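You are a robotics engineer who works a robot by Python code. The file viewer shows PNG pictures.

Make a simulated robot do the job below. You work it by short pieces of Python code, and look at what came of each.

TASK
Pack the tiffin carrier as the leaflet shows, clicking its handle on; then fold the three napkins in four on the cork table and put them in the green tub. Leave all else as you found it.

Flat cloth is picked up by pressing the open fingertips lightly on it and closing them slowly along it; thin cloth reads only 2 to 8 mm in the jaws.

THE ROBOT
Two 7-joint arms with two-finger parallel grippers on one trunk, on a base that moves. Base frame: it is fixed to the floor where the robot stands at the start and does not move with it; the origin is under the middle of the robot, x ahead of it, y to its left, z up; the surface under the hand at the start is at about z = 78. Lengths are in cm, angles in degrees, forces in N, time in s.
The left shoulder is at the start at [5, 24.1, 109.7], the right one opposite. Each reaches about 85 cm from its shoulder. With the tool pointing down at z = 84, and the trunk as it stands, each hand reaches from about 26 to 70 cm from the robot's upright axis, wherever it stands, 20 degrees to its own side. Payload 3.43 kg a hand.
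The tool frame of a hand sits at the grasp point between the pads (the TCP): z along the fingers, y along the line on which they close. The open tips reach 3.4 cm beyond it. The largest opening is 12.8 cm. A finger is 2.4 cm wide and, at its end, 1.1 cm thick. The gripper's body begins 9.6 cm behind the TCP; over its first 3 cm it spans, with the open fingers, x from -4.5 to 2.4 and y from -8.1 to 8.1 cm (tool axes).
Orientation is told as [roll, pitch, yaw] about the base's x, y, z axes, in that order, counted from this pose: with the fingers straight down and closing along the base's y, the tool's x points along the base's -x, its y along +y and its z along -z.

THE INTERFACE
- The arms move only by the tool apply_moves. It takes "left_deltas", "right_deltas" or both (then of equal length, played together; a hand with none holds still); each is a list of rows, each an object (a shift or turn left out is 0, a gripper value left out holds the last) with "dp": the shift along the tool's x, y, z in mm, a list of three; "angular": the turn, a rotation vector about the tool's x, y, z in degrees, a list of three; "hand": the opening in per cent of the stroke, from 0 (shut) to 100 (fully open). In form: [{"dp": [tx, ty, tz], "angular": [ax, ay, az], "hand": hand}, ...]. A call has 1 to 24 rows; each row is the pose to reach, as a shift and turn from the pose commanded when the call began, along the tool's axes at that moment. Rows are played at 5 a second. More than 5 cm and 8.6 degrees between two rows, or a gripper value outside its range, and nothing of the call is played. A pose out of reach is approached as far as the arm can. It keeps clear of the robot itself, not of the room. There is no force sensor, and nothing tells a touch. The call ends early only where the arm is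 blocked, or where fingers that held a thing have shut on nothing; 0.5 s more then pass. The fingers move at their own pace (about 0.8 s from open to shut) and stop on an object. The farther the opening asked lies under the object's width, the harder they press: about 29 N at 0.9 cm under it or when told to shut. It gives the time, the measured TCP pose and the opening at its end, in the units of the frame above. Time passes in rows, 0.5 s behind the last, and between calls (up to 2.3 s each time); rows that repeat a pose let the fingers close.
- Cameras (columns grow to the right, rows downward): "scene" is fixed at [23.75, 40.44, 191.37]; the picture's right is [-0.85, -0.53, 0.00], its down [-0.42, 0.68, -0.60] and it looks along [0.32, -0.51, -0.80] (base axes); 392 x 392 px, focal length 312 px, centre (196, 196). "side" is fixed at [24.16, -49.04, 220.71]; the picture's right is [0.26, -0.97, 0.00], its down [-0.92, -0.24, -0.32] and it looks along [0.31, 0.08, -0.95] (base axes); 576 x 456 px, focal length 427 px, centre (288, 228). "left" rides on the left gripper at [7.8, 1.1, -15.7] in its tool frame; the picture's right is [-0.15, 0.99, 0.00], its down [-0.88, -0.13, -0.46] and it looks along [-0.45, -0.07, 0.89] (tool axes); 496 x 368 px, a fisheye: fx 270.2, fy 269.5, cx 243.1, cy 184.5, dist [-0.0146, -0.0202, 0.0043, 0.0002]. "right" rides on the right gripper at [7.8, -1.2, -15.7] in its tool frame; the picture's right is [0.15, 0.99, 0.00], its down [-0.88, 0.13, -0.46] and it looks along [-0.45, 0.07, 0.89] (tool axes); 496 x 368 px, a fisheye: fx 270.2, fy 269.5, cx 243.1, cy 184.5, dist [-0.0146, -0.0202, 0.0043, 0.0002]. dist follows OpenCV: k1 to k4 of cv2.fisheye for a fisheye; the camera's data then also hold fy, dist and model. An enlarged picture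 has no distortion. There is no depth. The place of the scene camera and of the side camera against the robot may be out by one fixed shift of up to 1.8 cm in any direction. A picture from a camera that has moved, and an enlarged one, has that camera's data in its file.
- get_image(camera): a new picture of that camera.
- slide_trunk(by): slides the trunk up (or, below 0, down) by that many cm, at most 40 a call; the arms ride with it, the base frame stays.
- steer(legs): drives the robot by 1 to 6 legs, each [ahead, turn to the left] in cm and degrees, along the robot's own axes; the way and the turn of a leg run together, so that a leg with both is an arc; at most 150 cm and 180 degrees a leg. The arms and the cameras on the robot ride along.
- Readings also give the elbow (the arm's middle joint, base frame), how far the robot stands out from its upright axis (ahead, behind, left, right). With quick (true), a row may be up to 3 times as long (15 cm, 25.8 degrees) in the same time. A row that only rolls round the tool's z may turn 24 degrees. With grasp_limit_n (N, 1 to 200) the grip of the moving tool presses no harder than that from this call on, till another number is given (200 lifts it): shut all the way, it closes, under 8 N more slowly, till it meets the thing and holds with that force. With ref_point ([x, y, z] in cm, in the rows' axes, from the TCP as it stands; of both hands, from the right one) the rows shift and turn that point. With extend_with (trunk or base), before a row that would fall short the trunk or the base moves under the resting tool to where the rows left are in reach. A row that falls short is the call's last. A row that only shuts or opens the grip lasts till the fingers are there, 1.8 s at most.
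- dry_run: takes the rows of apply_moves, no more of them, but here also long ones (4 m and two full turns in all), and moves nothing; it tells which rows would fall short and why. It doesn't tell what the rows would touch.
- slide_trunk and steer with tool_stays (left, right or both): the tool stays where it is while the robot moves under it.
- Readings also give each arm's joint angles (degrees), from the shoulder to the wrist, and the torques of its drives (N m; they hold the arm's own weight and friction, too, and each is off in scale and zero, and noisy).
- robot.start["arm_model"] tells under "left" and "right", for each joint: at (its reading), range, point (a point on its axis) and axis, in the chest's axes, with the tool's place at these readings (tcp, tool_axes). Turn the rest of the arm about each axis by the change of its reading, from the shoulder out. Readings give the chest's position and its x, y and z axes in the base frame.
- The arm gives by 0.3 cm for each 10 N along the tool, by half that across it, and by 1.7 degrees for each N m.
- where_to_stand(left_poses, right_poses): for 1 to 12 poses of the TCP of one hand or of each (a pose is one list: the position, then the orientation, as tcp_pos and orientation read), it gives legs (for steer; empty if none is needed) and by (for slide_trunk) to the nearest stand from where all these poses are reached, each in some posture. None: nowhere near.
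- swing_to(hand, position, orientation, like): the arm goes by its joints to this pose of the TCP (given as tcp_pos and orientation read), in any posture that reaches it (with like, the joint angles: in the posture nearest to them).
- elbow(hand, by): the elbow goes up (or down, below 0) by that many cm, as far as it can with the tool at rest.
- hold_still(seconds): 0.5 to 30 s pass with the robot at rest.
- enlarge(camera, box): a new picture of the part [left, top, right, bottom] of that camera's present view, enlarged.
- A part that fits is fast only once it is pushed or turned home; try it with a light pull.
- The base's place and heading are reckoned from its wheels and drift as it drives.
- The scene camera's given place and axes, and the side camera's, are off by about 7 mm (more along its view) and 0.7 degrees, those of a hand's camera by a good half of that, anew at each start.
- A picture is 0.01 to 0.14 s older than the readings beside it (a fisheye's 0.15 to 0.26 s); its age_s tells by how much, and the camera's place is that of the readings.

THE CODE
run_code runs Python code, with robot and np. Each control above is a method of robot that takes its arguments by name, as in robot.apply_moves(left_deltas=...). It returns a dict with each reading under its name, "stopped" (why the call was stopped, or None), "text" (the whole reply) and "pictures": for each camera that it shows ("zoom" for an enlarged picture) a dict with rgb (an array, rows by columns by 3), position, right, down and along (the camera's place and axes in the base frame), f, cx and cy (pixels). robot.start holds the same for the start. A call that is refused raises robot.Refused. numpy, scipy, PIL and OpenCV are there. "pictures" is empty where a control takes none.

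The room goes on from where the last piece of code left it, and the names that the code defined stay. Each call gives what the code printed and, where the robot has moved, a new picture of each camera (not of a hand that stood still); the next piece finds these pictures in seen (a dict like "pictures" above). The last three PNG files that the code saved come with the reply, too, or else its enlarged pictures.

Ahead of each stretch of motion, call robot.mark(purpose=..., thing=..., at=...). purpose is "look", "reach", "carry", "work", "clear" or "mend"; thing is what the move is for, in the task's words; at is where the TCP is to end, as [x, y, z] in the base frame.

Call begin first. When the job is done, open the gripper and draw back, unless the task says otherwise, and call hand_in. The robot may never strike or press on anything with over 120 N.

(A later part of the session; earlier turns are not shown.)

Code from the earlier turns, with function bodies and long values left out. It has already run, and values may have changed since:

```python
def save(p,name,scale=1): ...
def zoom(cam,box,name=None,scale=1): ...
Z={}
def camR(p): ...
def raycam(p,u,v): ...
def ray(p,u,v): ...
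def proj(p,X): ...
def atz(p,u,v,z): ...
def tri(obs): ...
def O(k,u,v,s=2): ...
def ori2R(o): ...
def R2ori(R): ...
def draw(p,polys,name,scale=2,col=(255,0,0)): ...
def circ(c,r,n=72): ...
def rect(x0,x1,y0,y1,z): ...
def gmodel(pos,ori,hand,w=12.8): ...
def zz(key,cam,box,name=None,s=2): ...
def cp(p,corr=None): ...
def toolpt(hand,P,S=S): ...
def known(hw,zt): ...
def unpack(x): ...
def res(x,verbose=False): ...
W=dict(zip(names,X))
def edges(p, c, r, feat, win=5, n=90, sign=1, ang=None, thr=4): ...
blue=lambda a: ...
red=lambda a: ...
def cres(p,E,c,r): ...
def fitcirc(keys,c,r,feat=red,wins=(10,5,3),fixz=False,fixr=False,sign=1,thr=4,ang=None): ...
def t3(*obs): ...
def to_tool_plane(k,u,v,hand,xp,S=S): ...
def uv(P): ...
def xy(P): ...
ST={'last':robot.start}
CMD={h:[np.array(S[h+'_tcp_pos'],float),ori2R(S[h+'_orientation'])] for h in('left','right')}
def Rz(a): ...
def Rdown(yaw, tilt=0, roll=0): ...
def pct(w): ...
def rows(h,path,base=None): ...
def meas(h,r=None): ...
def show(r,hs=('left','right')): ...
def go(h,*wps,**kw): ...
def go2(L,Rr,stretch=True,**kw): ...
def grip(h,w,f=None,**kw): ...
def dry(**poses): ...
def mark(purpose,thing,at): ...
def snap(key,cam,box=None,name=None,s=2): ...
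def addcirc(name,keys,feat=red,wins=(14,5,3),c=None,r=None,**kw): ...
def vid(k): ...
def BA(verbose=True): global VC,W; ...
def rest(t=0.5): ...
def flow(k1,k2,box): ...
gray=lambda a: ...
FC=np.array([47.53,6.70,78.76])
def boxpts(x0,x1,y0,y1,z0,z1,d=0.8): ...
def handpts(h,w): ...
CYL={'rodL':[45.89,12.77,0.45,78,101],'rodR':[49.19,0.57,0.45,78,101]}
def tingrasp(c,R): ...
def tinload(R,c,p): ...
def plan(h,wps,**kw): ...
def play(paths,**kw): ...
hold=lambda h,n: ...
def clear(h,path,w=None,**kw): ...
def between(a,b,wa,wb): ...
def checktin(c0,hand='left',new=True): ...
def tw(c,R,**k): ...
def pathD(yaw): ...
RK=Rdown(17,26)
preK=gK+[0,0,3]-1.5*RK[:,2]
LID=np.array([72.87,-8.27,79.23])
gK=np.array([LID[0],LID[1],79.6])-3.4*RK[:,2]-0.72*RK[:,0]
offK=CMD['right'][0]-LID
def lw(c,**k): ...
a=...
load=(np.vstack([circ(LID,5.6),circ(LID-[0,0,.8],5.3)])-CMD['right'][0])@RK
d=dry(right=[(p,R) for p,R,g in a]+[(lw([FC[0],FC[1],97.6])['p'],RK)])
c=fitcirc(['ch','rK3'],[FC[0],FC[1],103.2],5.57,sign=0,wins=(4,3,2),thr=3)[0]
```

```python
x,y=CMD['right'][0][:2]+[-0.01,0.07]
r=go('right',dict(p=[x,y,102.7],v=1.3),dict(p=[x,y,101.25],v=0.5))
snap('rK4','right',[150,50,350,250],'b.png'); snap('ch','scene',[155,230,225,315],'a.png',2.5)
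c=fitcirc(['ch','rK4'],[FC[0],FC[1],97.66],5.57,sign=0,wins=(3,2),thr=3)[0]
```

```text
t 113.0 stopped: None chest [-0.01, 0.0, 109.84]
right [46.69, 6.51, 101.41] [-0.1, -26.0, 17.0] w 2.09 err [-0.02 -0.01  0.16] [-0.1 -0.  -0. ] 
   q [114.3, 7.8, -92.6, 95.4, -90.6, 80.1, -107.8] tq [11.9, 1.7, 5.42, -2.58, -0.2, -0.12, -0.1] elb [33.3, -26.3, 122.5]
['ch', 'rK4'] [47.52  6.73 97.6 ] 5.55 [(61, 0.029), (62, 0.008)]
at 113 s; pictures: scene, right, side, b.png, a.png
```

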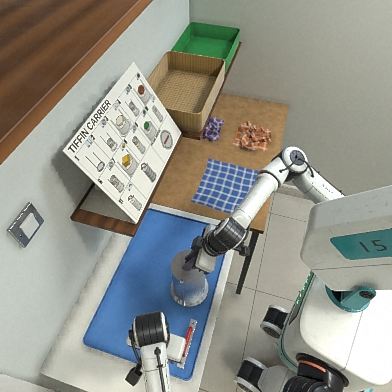

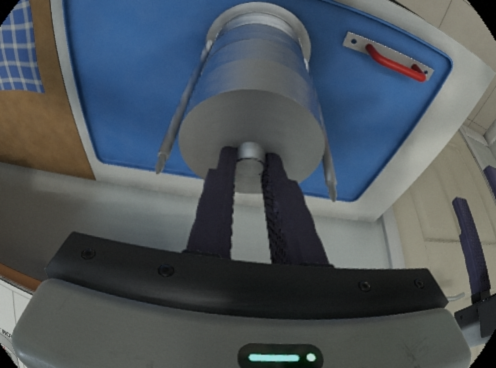

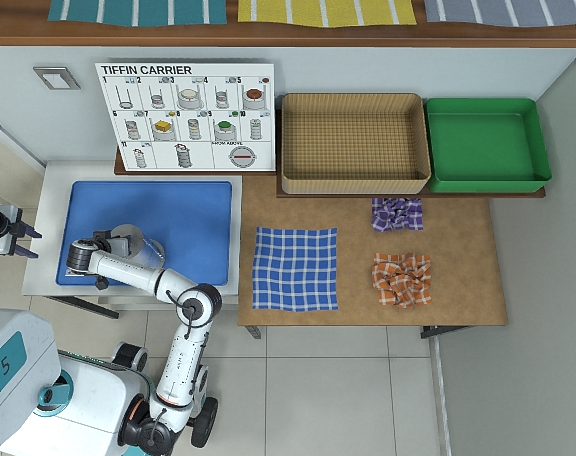

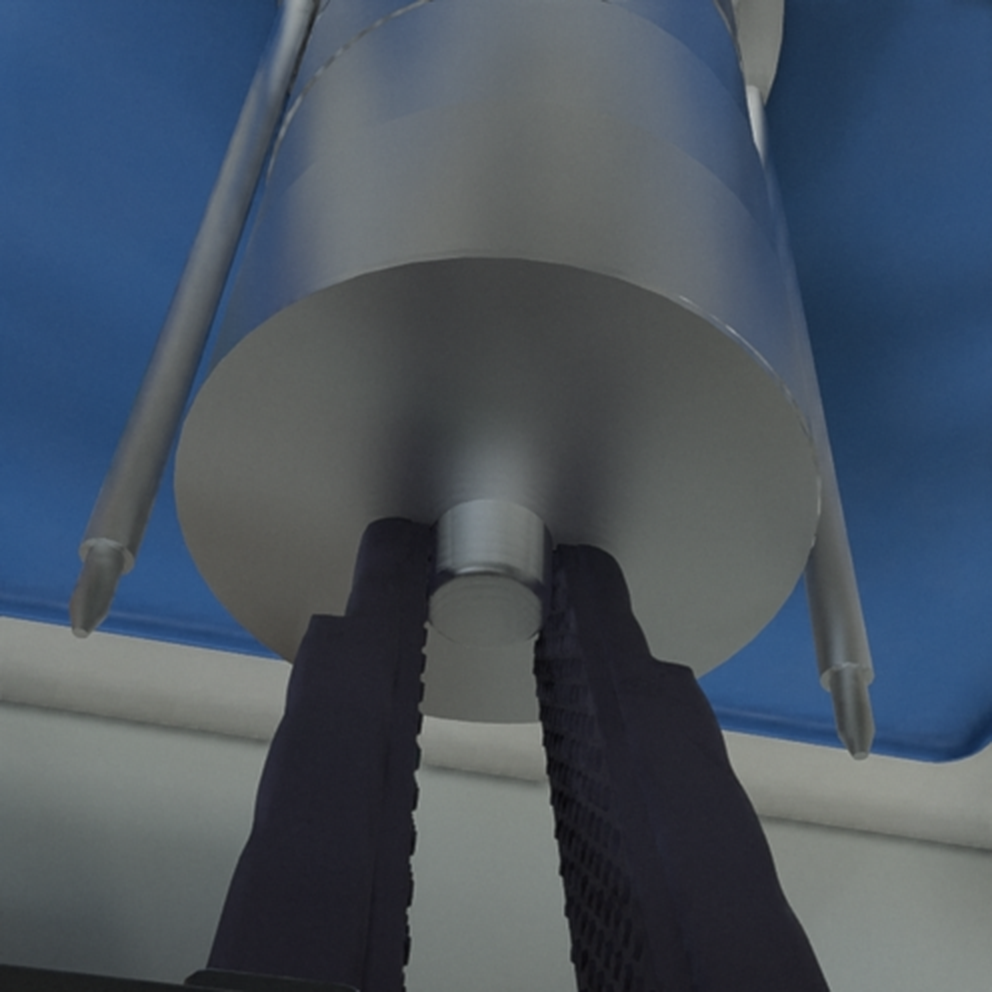

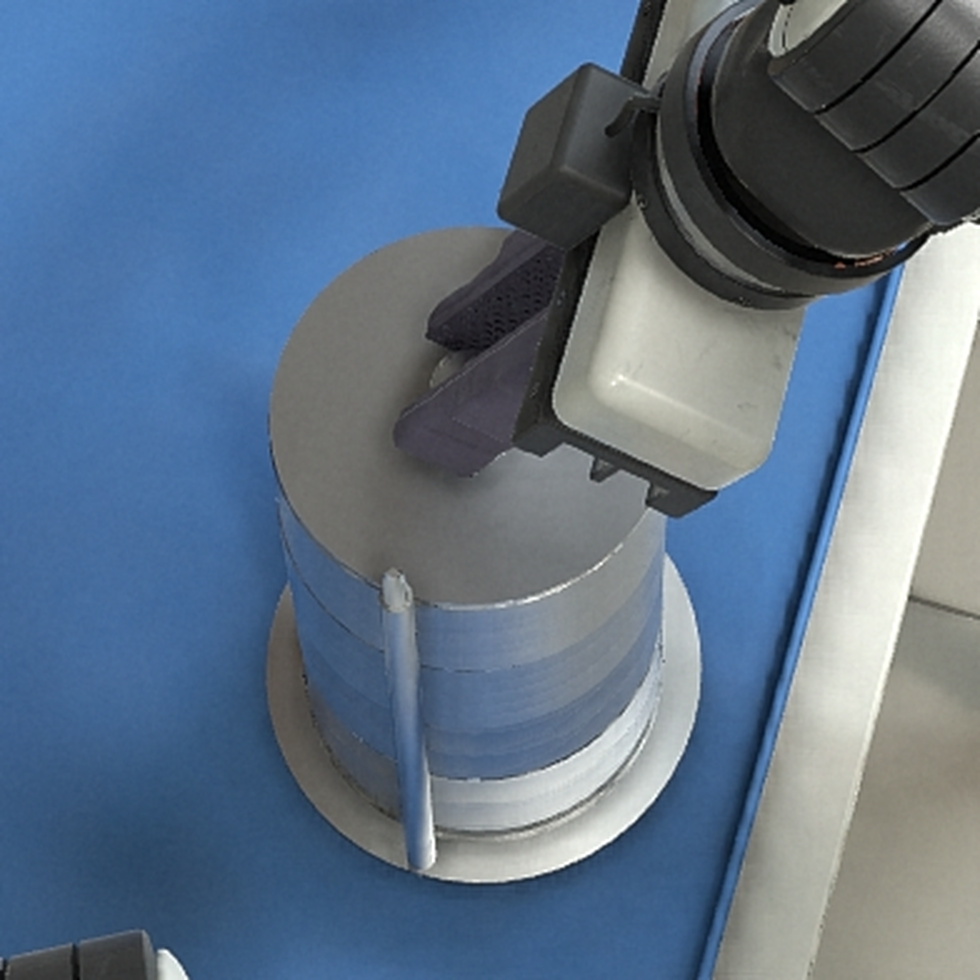

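```python
H=(W['holeL']+W['holeR'])/2; dH=W['holeL']-W['holeR']; print(H,np.linalg.norm(dH),np.degrees(np.arctan2(dH[1],dH[0])))
dR=W['shL']-W['shR']; print((W['shL']+W['shR'])/2,np.linalg.norm(dR),np.degrees(np.arctan2(dR[1],dR[0])))
mark('clear','lid',[47,-16,106])
grip('right',4,quiet=True)
CYL['stack'][4]=97.7; RH=Rdown(-74.85)
p0=CMD['right'][0]
a=plan('right',[dict(p=p0+[-1,-0.3,4.6],v=2.5),dict(p=[45,-4,107.5],R=Rdown(28,24)),dict(p=[47,-15,106],R=Rdown(45,22))])
b=plan('left',[dict(p=[H[0],H[1],88.5],R=RH,w=3.8,v=3)])
clear('right',a); clear('left',b+[(np.array([H[0],H[1],82.45]),RH,None)]); between(hold('left',3)+b,a,5,4)
d=dry(right=[(p,R) for p,R,g in a]); assert 'every row' in d['text']
mark('reach','handle',[H[0],H[1],82.45])
r=play({'right':a,'left':hold('left',3)+b}); rest()
snap('lH','left',[130,60,370,260],'a.png'); snap('rS','right',[250,60,430,240],'b.png');  snap('sH','side',[55,215,150,290],'c.png')
```

```text
[38.05 22.74 78.96] 12.649903576489397 105.14944142262463
[47.55  6.67 99.25] 12.59737906436357 105.052104499289
right 9 {'rodL': (2.7, 0), 'rodR': (2.3, 2), 'stack': (1.1, 0)}
left 8 {'rodL': (7.4, 6), 'stack': (8.2, 7)}
hands [15. 15. 17. 20. 22. 25. 27. 29. 29. 29.]
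every row is in reach
t 116.2 stopped: None chest [0.0, 0.0, 109.75]
right [46.93, -15.05, 105.97] [0.2, -22.2, 44.7] w 3.99 err [-0.07 -0.05 -0.03] [ 0.3 -0.  -0.2] 
   q [110.6, 47.5, -81.9, 105.7, -76.0, 86.7, -163.1] tq [12.03, -2.09, 5.67, -1.83, -0.26, -0.3, 0.0] elb [25.9, -45.6, 117.9]
left [38.03, 22.73, 88.48] [0.0, -0.1, -74.7] w 3.8 err [-0.02 -0.01 -0.02] [-0.1 -0.   0.1] 
   q [106.9, 56.1, -104.9, 121.9, 97.5, -84.4, -10.5] tq [9.59, -0.53, 6.6, -1.82, 0.07, -0.02, -0.01] elb [23.2, 48.8, 114.7]
at 117 s; pictures: scene, right, left, side, a.png, b.png, c.png
```

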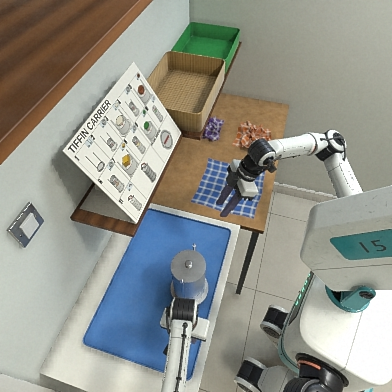

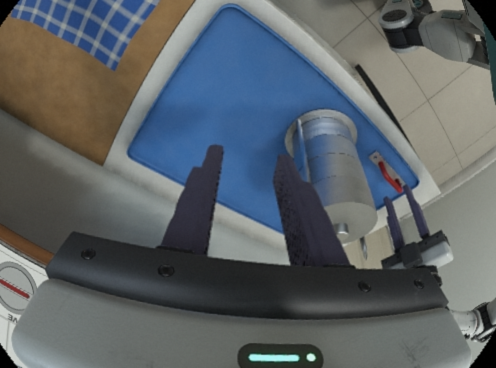

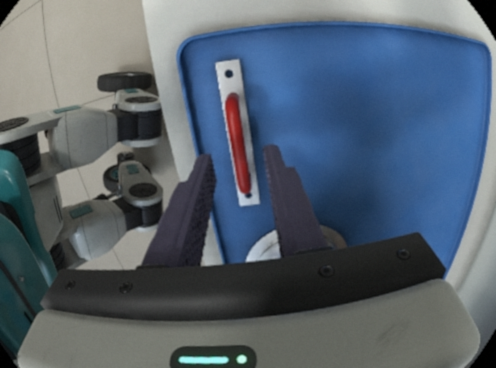

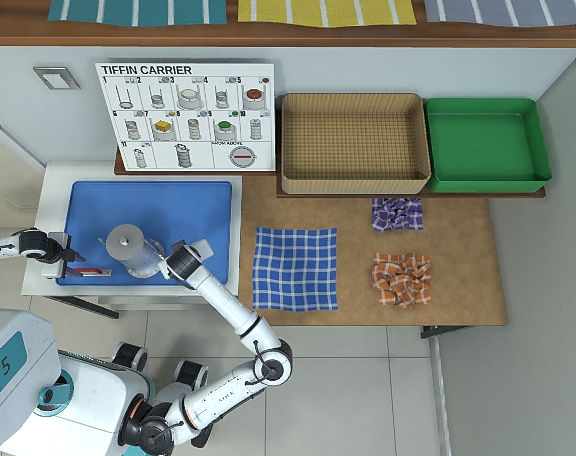

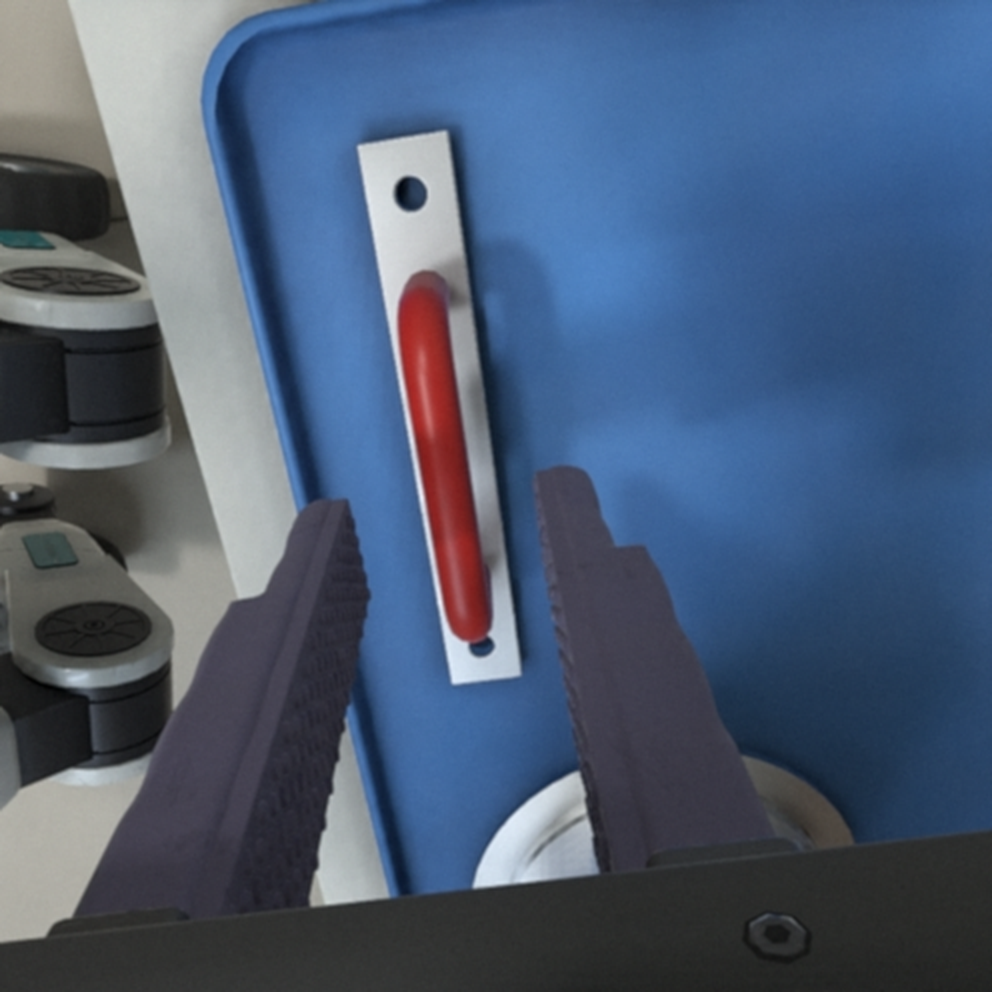

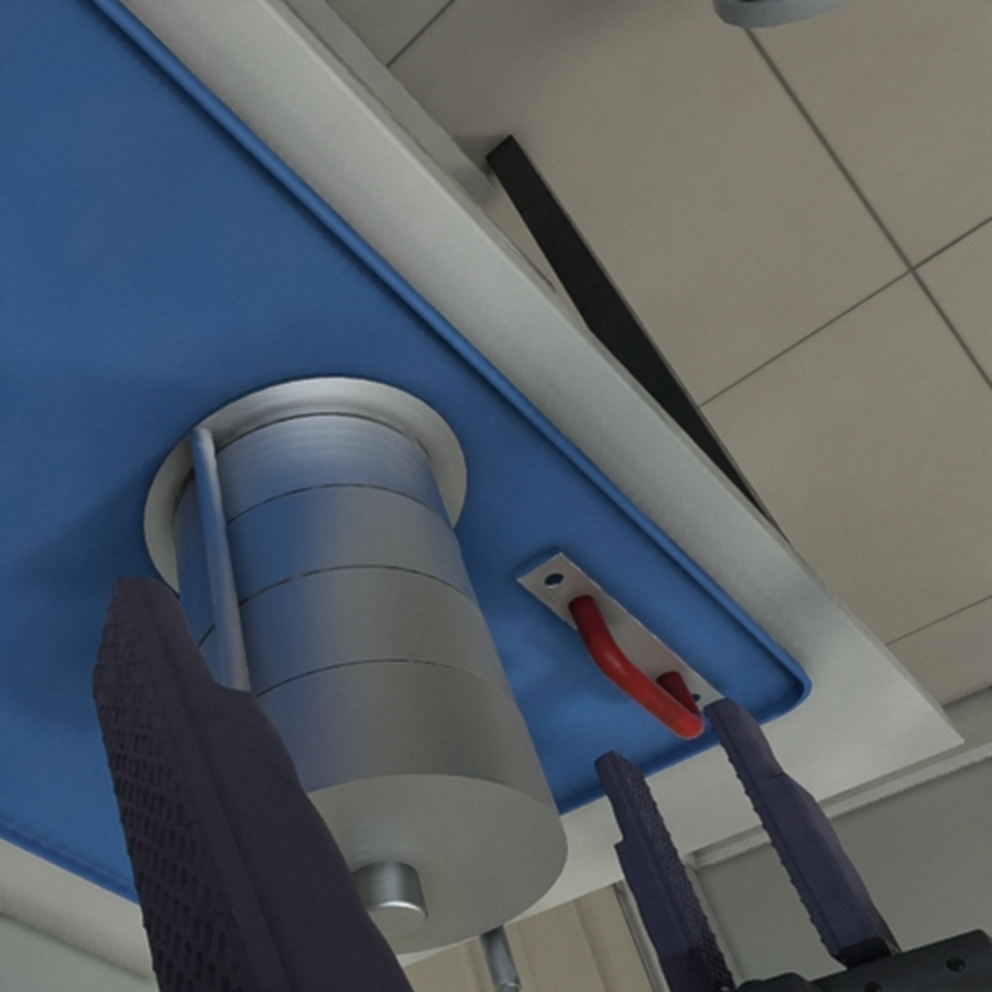

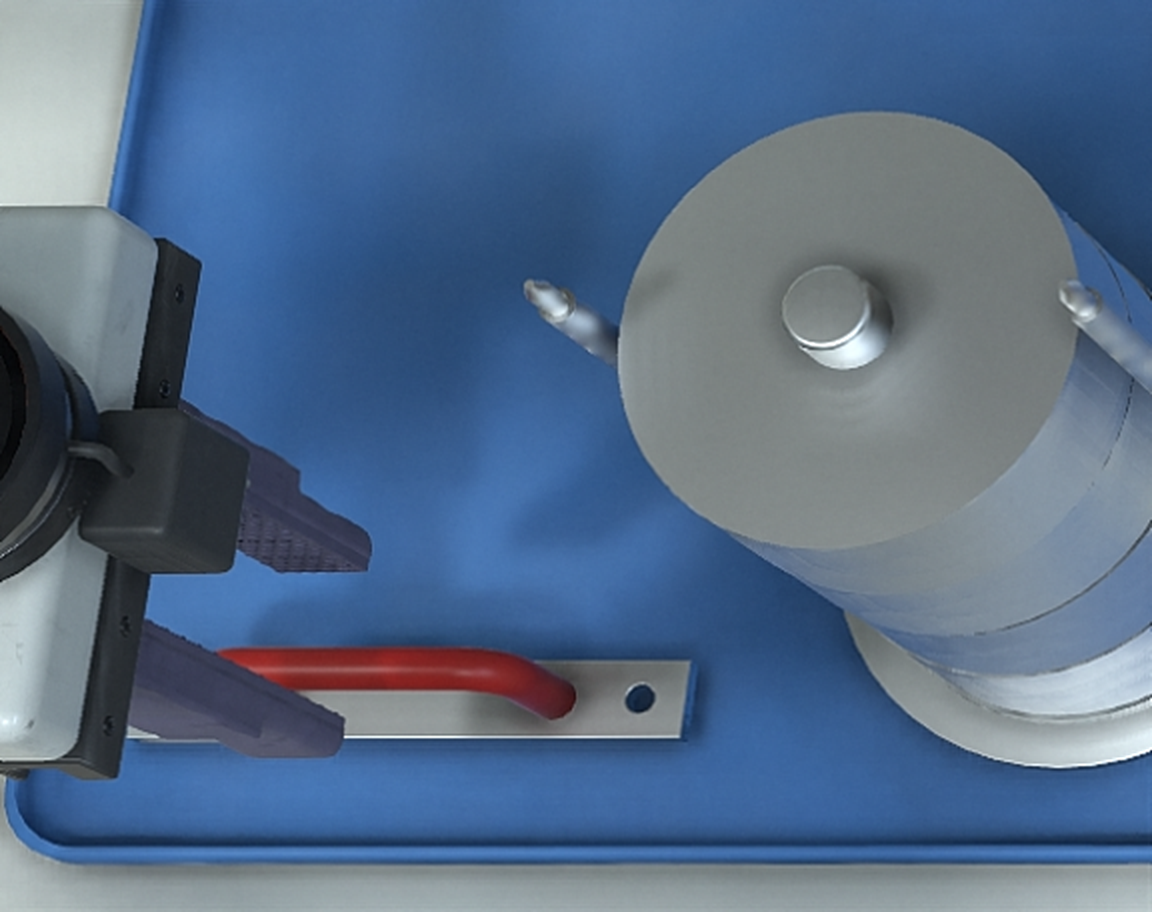

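```python
p=cp(Z['lH'])
cs=np.array([atz(p,u/2,v/2,78.96) for u,v in((358,145),(448,130),(521,676),(452,685))]); print(cs,cs.mean(0),atz(p,410/2,193/2,78.96),W['holeL'])
print(t3(('lH',410,193),('s2',177,577),('c6',407,824)))
Hc=(H+cs.mean(0))/2; print(Hc)
go('left',dict(p=[Hc[0],Hc[1],83.6],v=2),dict(p=[Hc[0],Hc[1],82.48],v=0.8))
r=grip('left',0,200)
snap('lH2','left',[130,50,370,270],'a.png')
```

```text
[[34.96 29.75 78.96]
 [37.03 30.32 78.96]
 [40.96 15.75 78.96]
 [38.9  15.18 78.96]] [37.96 22.75 78.96] [36.28 28.87 78.96] [36.4  28.84 78.96]
(array([36.36, 28.85, 79.01]), array([0.09, 0.04, 0.05]))
[38.01 22.74 78.96]
t 118.2 stopped: None chest [0.0, 0.0, 109.72]
left [37.97, 22.74, 82.46] [0.0, -0.1, -74.7] w 3.8 err [-0.04 -0.   -0.02] [-0.1 -0.   0.1] 
   q [100.9, 55.4, -110.1, 121.8, 89.5, -77.2, -9.4] tq [9.98, -0.4, 6.22, -0.6, -0.08, 0.01, 0.08] elb [23.9, 48.6, 112.7]
t 119.0 stopped: None chest [0.0, 0.0, 109.72]
left [37.98, 22.73, 82.47] [0.0, -0.2, -74.7] w 1.06 err [-0.03 -0.01 -0.01] [-0.2 -0.1  0.1] 
   q [100.9, 55.4, -110.1, 121.8, 89.4, -77.2, -9.3] tq [10.14, 0.21, 6.05, -0.68, 0.1, -0.12, 0.05] elb [23.9, 48.6, 112.7]
at 119 s; pictures: scene, left, side, a.png
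```

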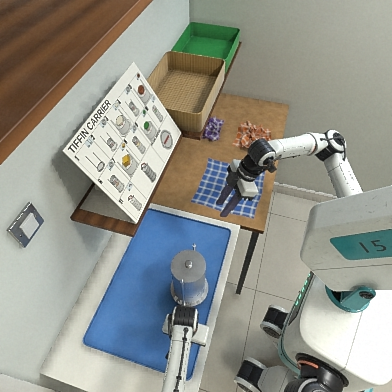

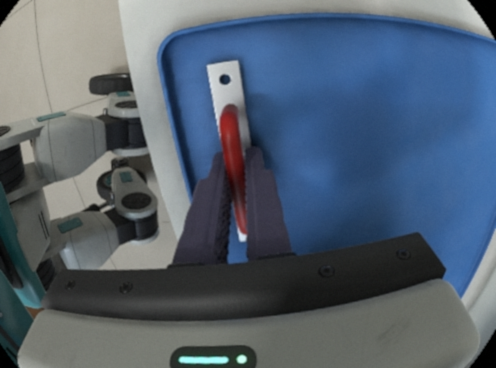

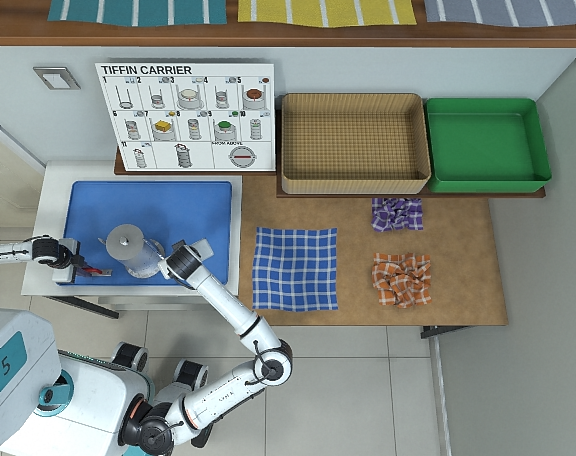

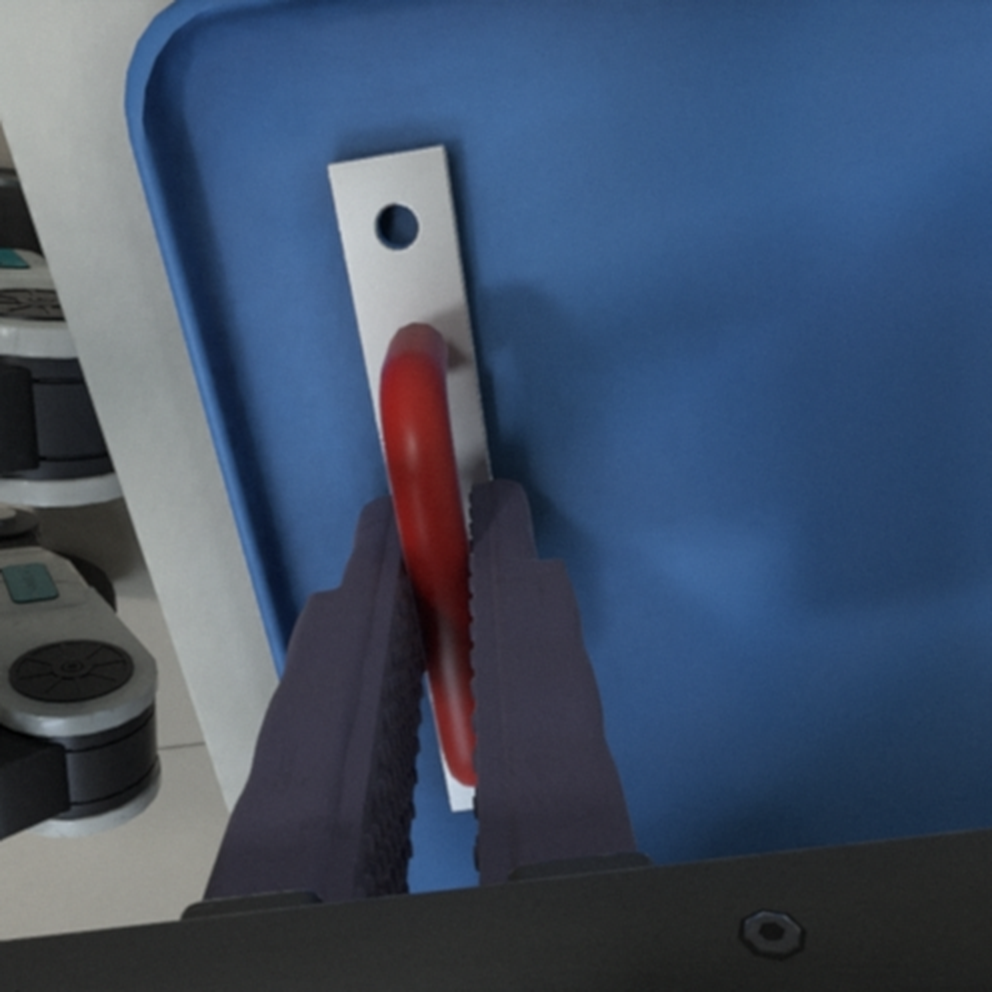

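```python
PC=np.array([47.54,6.68])
a=plan('left',[dict(p=[Hc[0],Hc[1],90],v=3.2),dict(p=[39,21.5,104],v=4),dict(p=[41.5,17,107.5],v=3.8),dict(p=[46.5,8.5,107.3],v=3.5),dict(p=[PC[0],PC[1]+0.04,105.8],v=2)],smooth=0.5)
clear('left',a,w=1.1,load=boxpts(-7.6,7.6,-1.1,1.1,3.5,4.1,0.3)); between(a,hold('right',1),1.1,4)
mark('carry','handle',[PC[0],PC[1],103.3])
r=play({'left':a}); rest(); show(ST['last'],['left'])
snap('lH3','left',[130,50,370,270],'a.png'); snap('sH','side',[80,205,175,280],'b.png'); snap('rS','right',[280,180,420,290],'c.png'); snap('ch','scene',[155,225,225,310])
```

```text
left 14 {'shelf1': (11.2, 13), 'rodL': (3.0, 9), 'rodR': (4.9, 13), 'stack': (4.7, 13), 'load-rodL': (0.7, 13), 'load-rodR': (0.7, 13), 'load-stack': (4.0, 13)}
hands [29. 29. 28. 28. 28. 28. 28. 25. 23. 20. 17. 15. 14. 14.]
t 122.3 stopped: None chest [0.01, 0.0, 109.72]
left [47.54, 6.74, 105.71] [0.0, -0.1, -74.7] w 1.06 err [-0.    0.02 -0.09] [-0.1 -0.   0.1] 
   q [118.1, 17.8, -95.2, 78.0, 115.6, -98.9, -13.7] tq [13.97, 1.07, 6.71, -3.49, 0.04, -0.09, 0.06] elb [31.6, 31.7, 123.8]
t 122.8 stopped: None chest [0.0, 0.0, 109.72]
left [47.53, 6.71, 105.74] [0.0, -0.1, -74.7] w 1.06 err [-0.01 -0.01 -0.06] [-0.1 -0.   0.1] 
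   q [118.2, 17.7, -95.1, 77.9, 115.6, -99.0, -13.7] tq [14.5, 1.17, 6.53, -3.04, -0.03, -0.09, 0.05] elb [31.7, 31.7, 123.8]
at 123 s; pictures: scene, left, side, a.png, b.png, c.png
```

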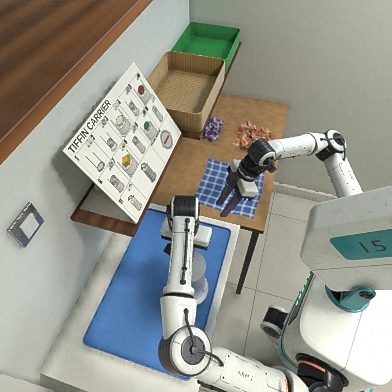

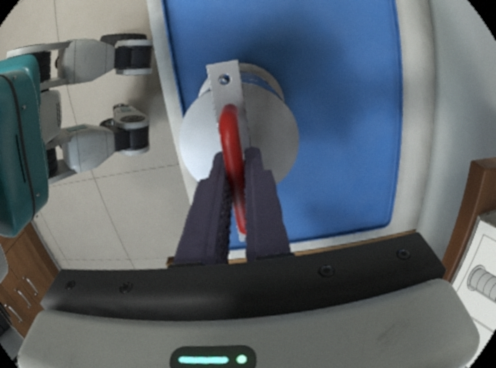

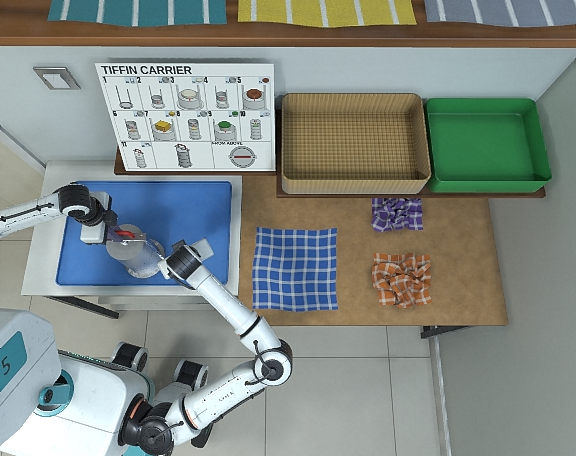

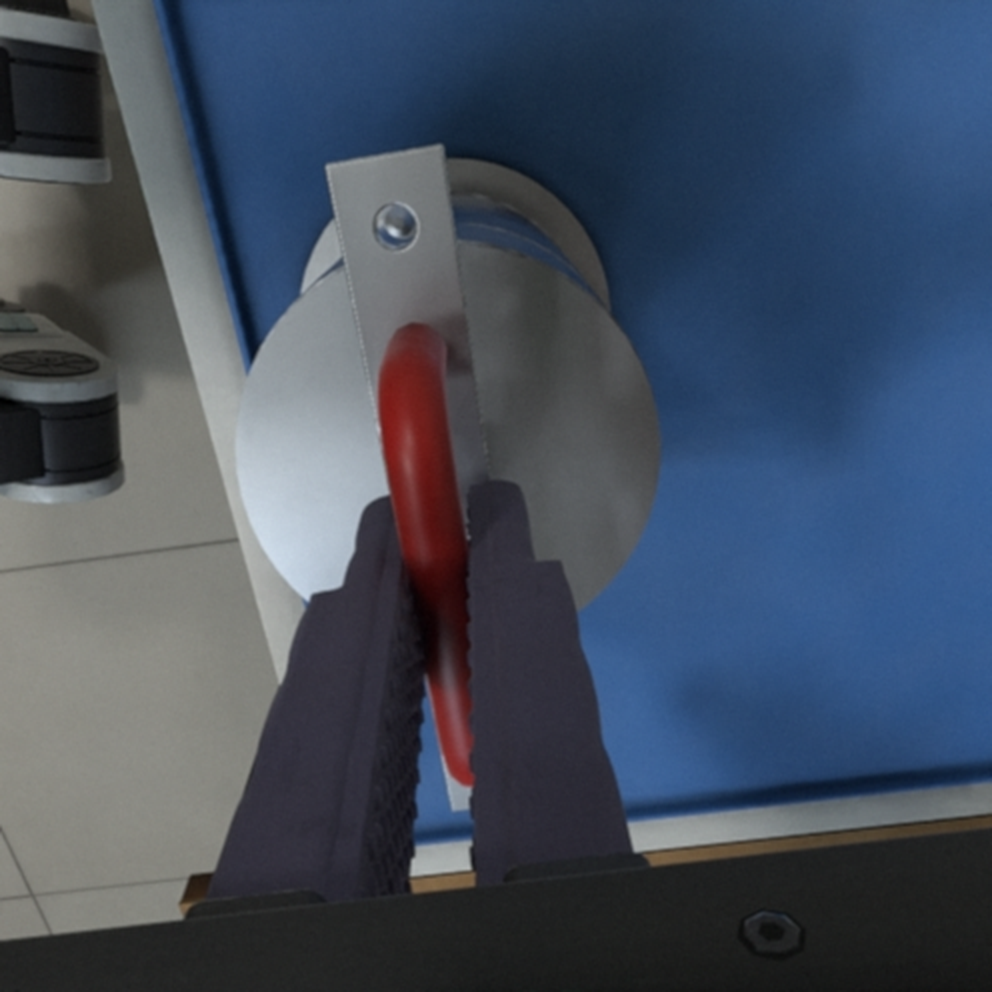

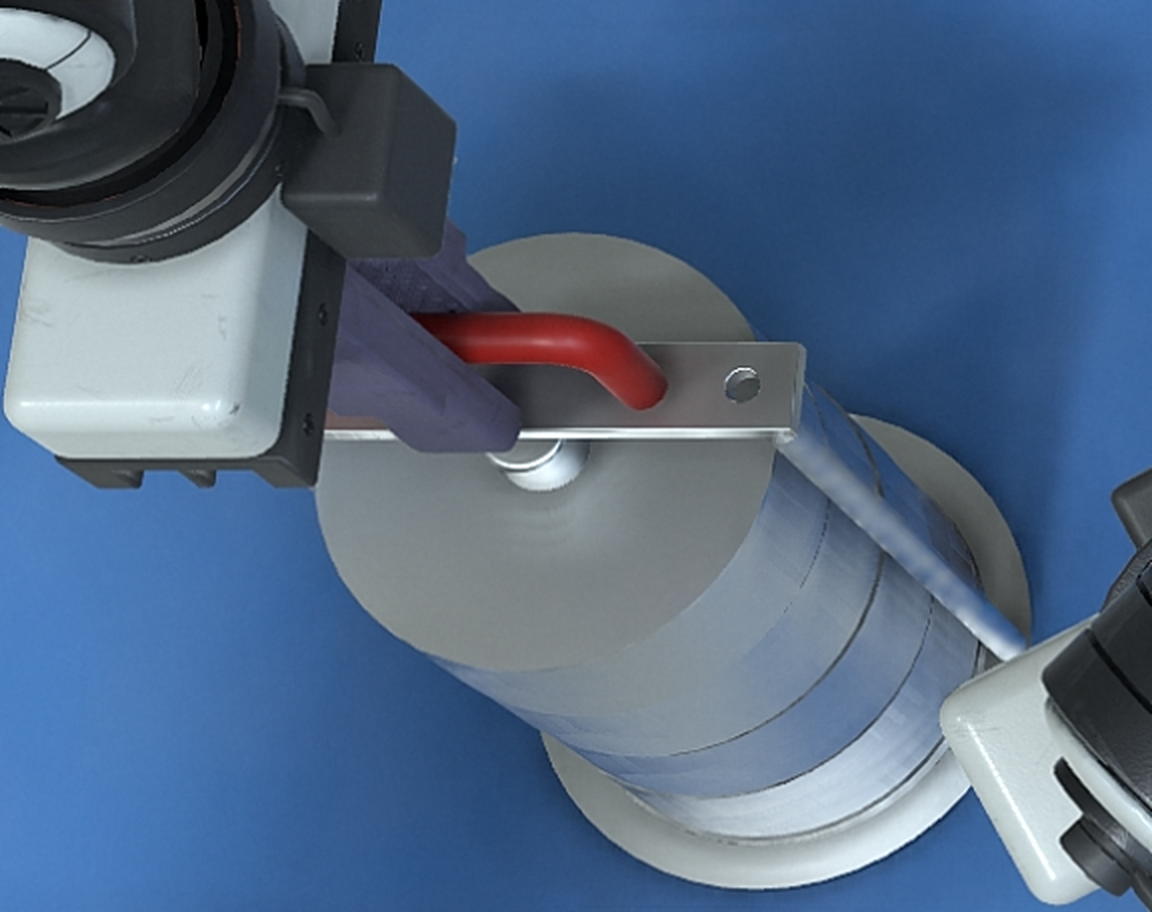

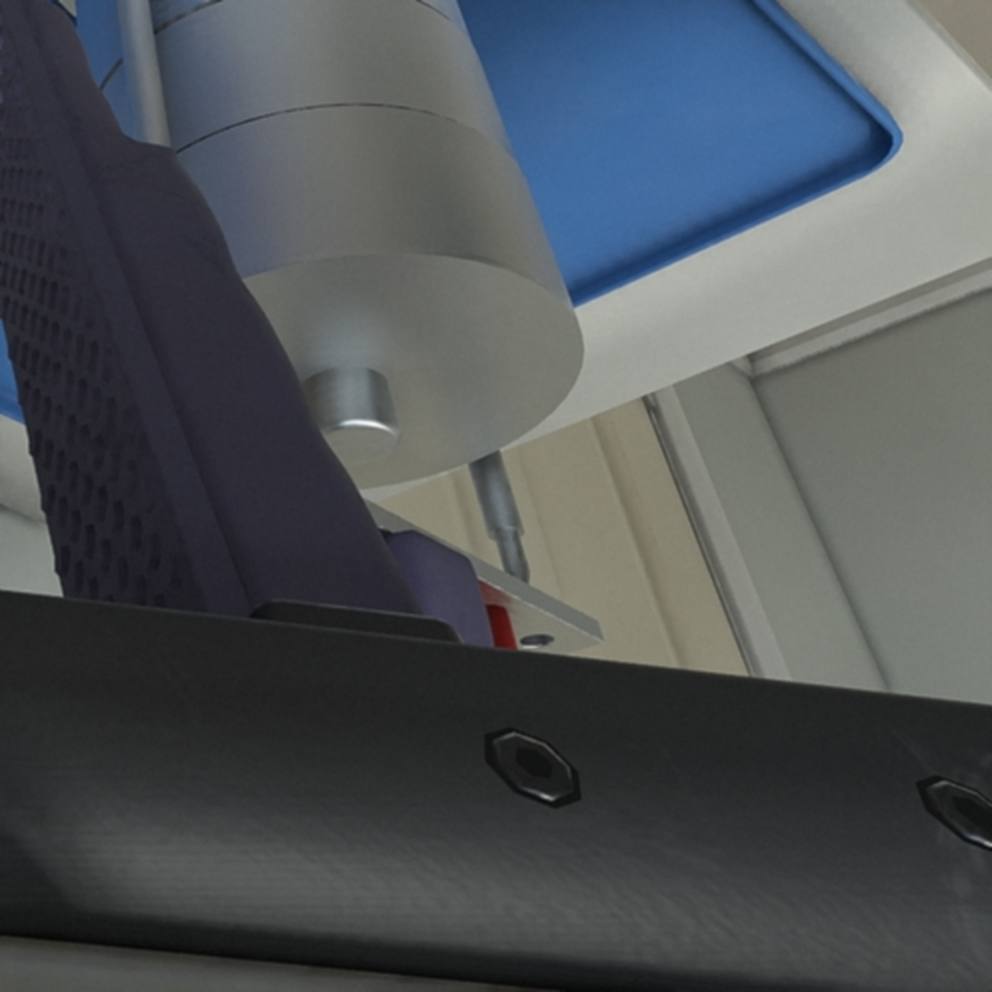

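```python
zt=meas('left')[0][2]-3.51
snap('lz','left',[205,60,245,100],'a.png',1.5)
print('holeR',atz(cp(Z['sH']),742/2,385/2,zt),'rodR', atz(cp(Z['s1']),599/2,304/2,99.26),atz(cp(Z['s1']),578/2,285/2,100.97))
print('holeL',atz(cp(Z['lH3']),396/2,226/2,zt),'tip',atz(cp(Z['lH3']),396/2,224/2,100.97))
e1=atz(cp(Z['sH']),330/2,431/2,zt);e2=atz(cp(Z['sH']),792/2,428/2,zt); d=e1-e2; print(np.degrees(np.arctan2(d[1],d[0])))
d=atz(cp(Z['s1']),75/2,303/2,99.26)-atz(cp(Z['s1']),599/2,304/2,99.26); print(np.degrees(np.arctan2(d[1],d[0])))
```

```text
holeR [ 49.24   0.6  102.23] rodR [49.18  0.59 99.26] [ 49.13   0.53 100.97]
holeL [ 45.79  12.84 102.23] tip [ 45.72  12.76 100.97]
105.52655280532115
105.02123062724222
at 123 s; pictures: a.png
```

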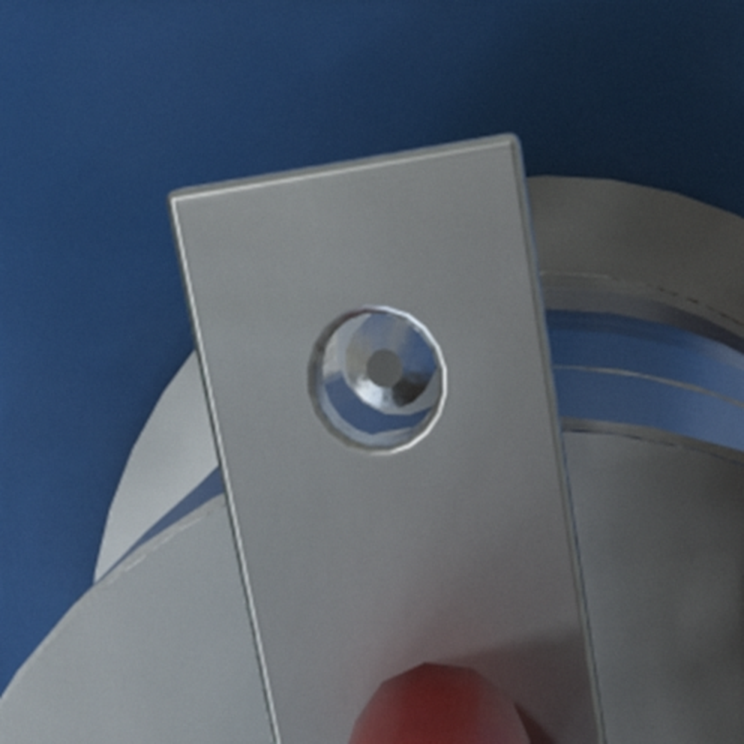

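```python
x,y=CMD['left'][0][:2]+[-0.05,-0.04]; RH2=Rdown(-75.05)
mark('work','handle',[x,y,103.3])
r=go('left',dict(p=[x,y,105.3],R=RH2,v=0.5),dict(p=[x,y,103.25],v=0.5))
snap('lH4','left',[130,50,370,270],'a.png'); snap('sH','side',[80,205,175,280],'b.png'); snap('rS','right',[300,190,400,270],'c.png')
```

```text
t 124.3 stopped: None chest [-0.03, 0.0, 109.73]
left [47.44, 6.61, 103.58] [0.1, -0.1, -74.7] w 1.06 err [-0.05 -0.07  0.33] [-0.1 -0.1  0.4] 
   q [116.2, 18.6, -95.6, 80.7, 113.9, -96.7, -12.4] tq [10.98, 1.0, 4.98, -2.09, 0.04, 0.18, 0.09] elb [32.0, 32.1, 122.8]
at 124 s; pictures: scene, left, side, a.png, b.png, c.png
```

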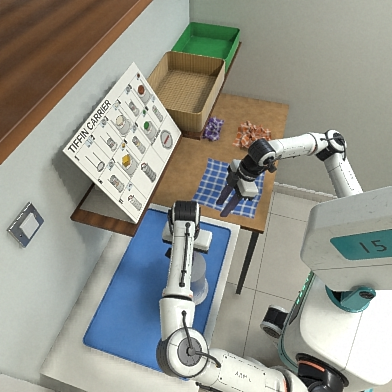

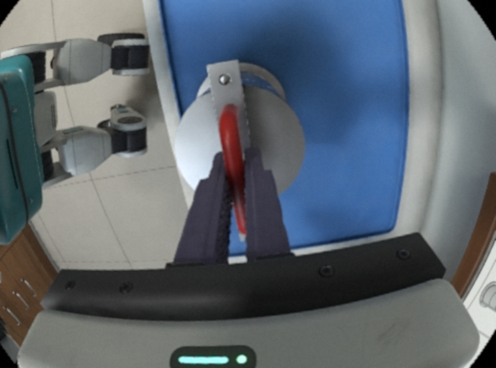

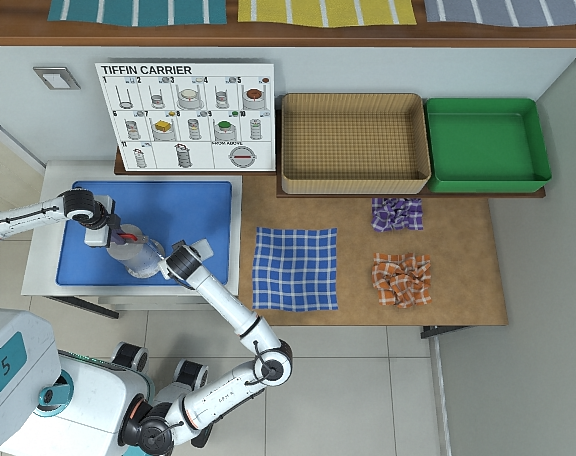

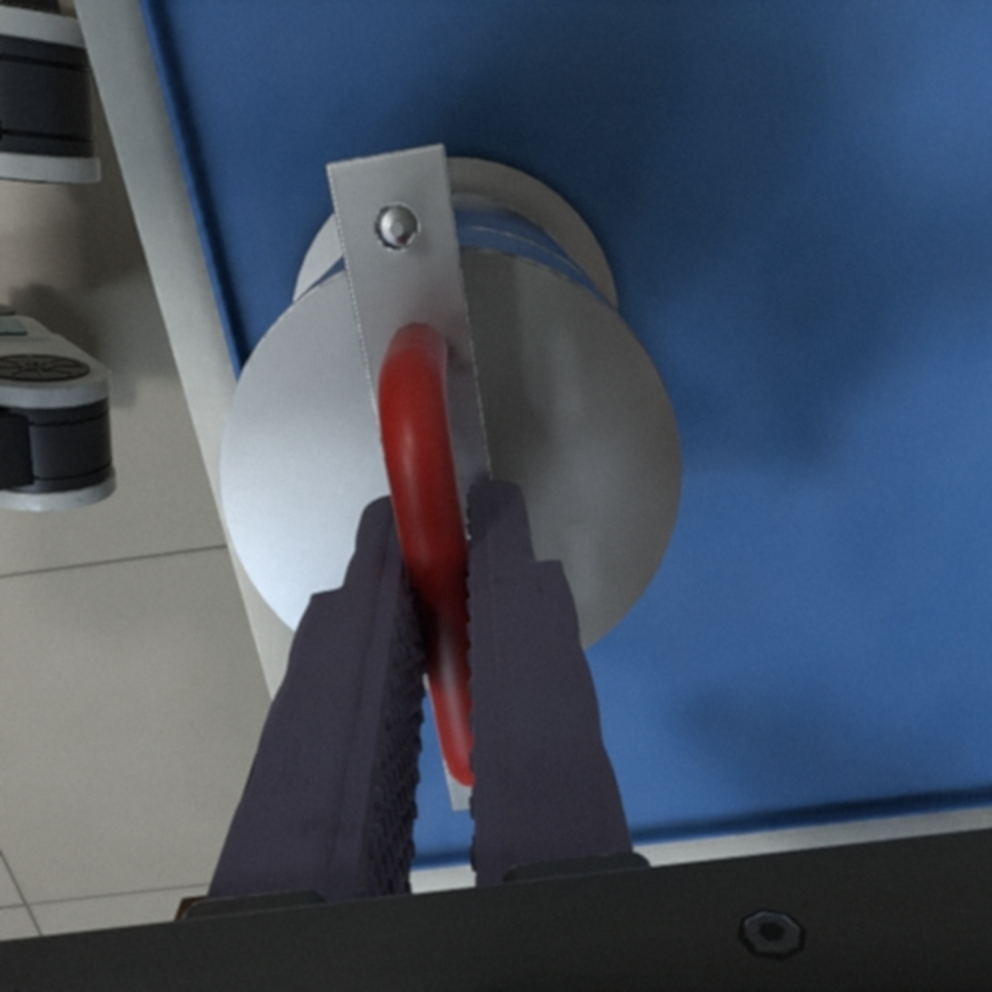

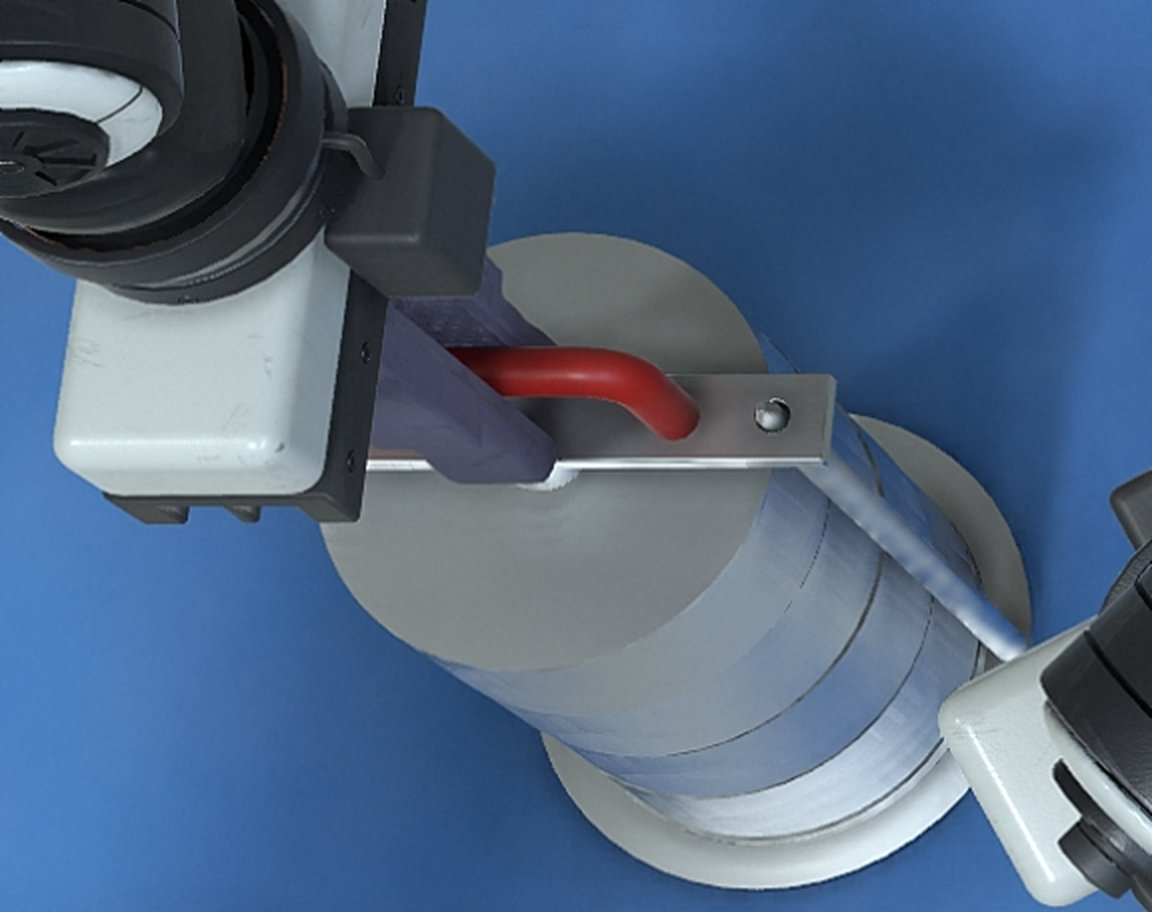

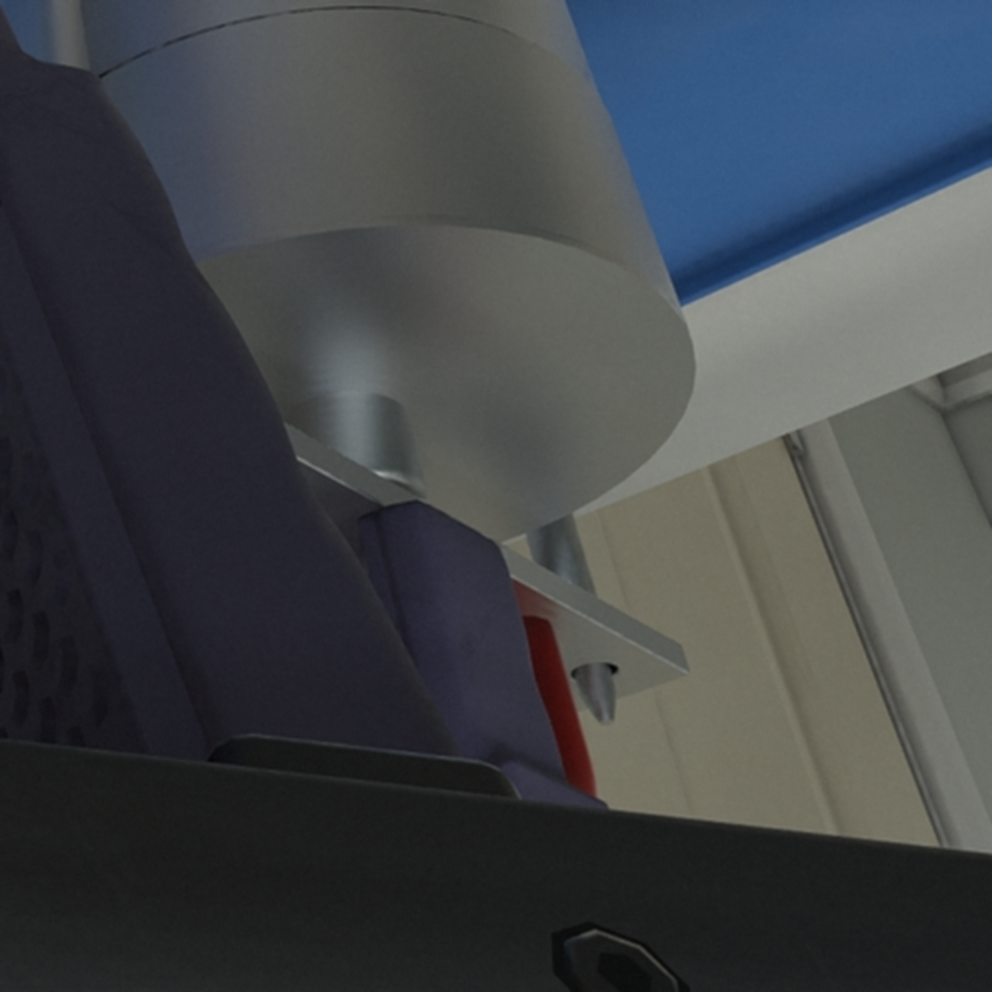

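```python
r=go('left',dict(p=[x,y,102.55],v=0.3),ease=(0,1))
snap('rS2','right',[300,190,400,270],'c.png')
```

```text
t 125.2 stopped: None chest [-0.12, -0.01, 109.8]
left [47.43, 6.6, 103.56] [0.3, -0.3, -74.7] w 1.06 err [-0.06 -0.08  1.01] [-0.2 -0.4  0.4] 
   q [116.7, 18.6, -96.6, 80.9, 114.4, -95.8, -12.5] tq [5.24, -0.4, 1.08, -0.14, 0.27, 0.32, 0.12] elb [31.9, 32.1, 123.1]
at 125 s; pictures: scene, side, c.png
```

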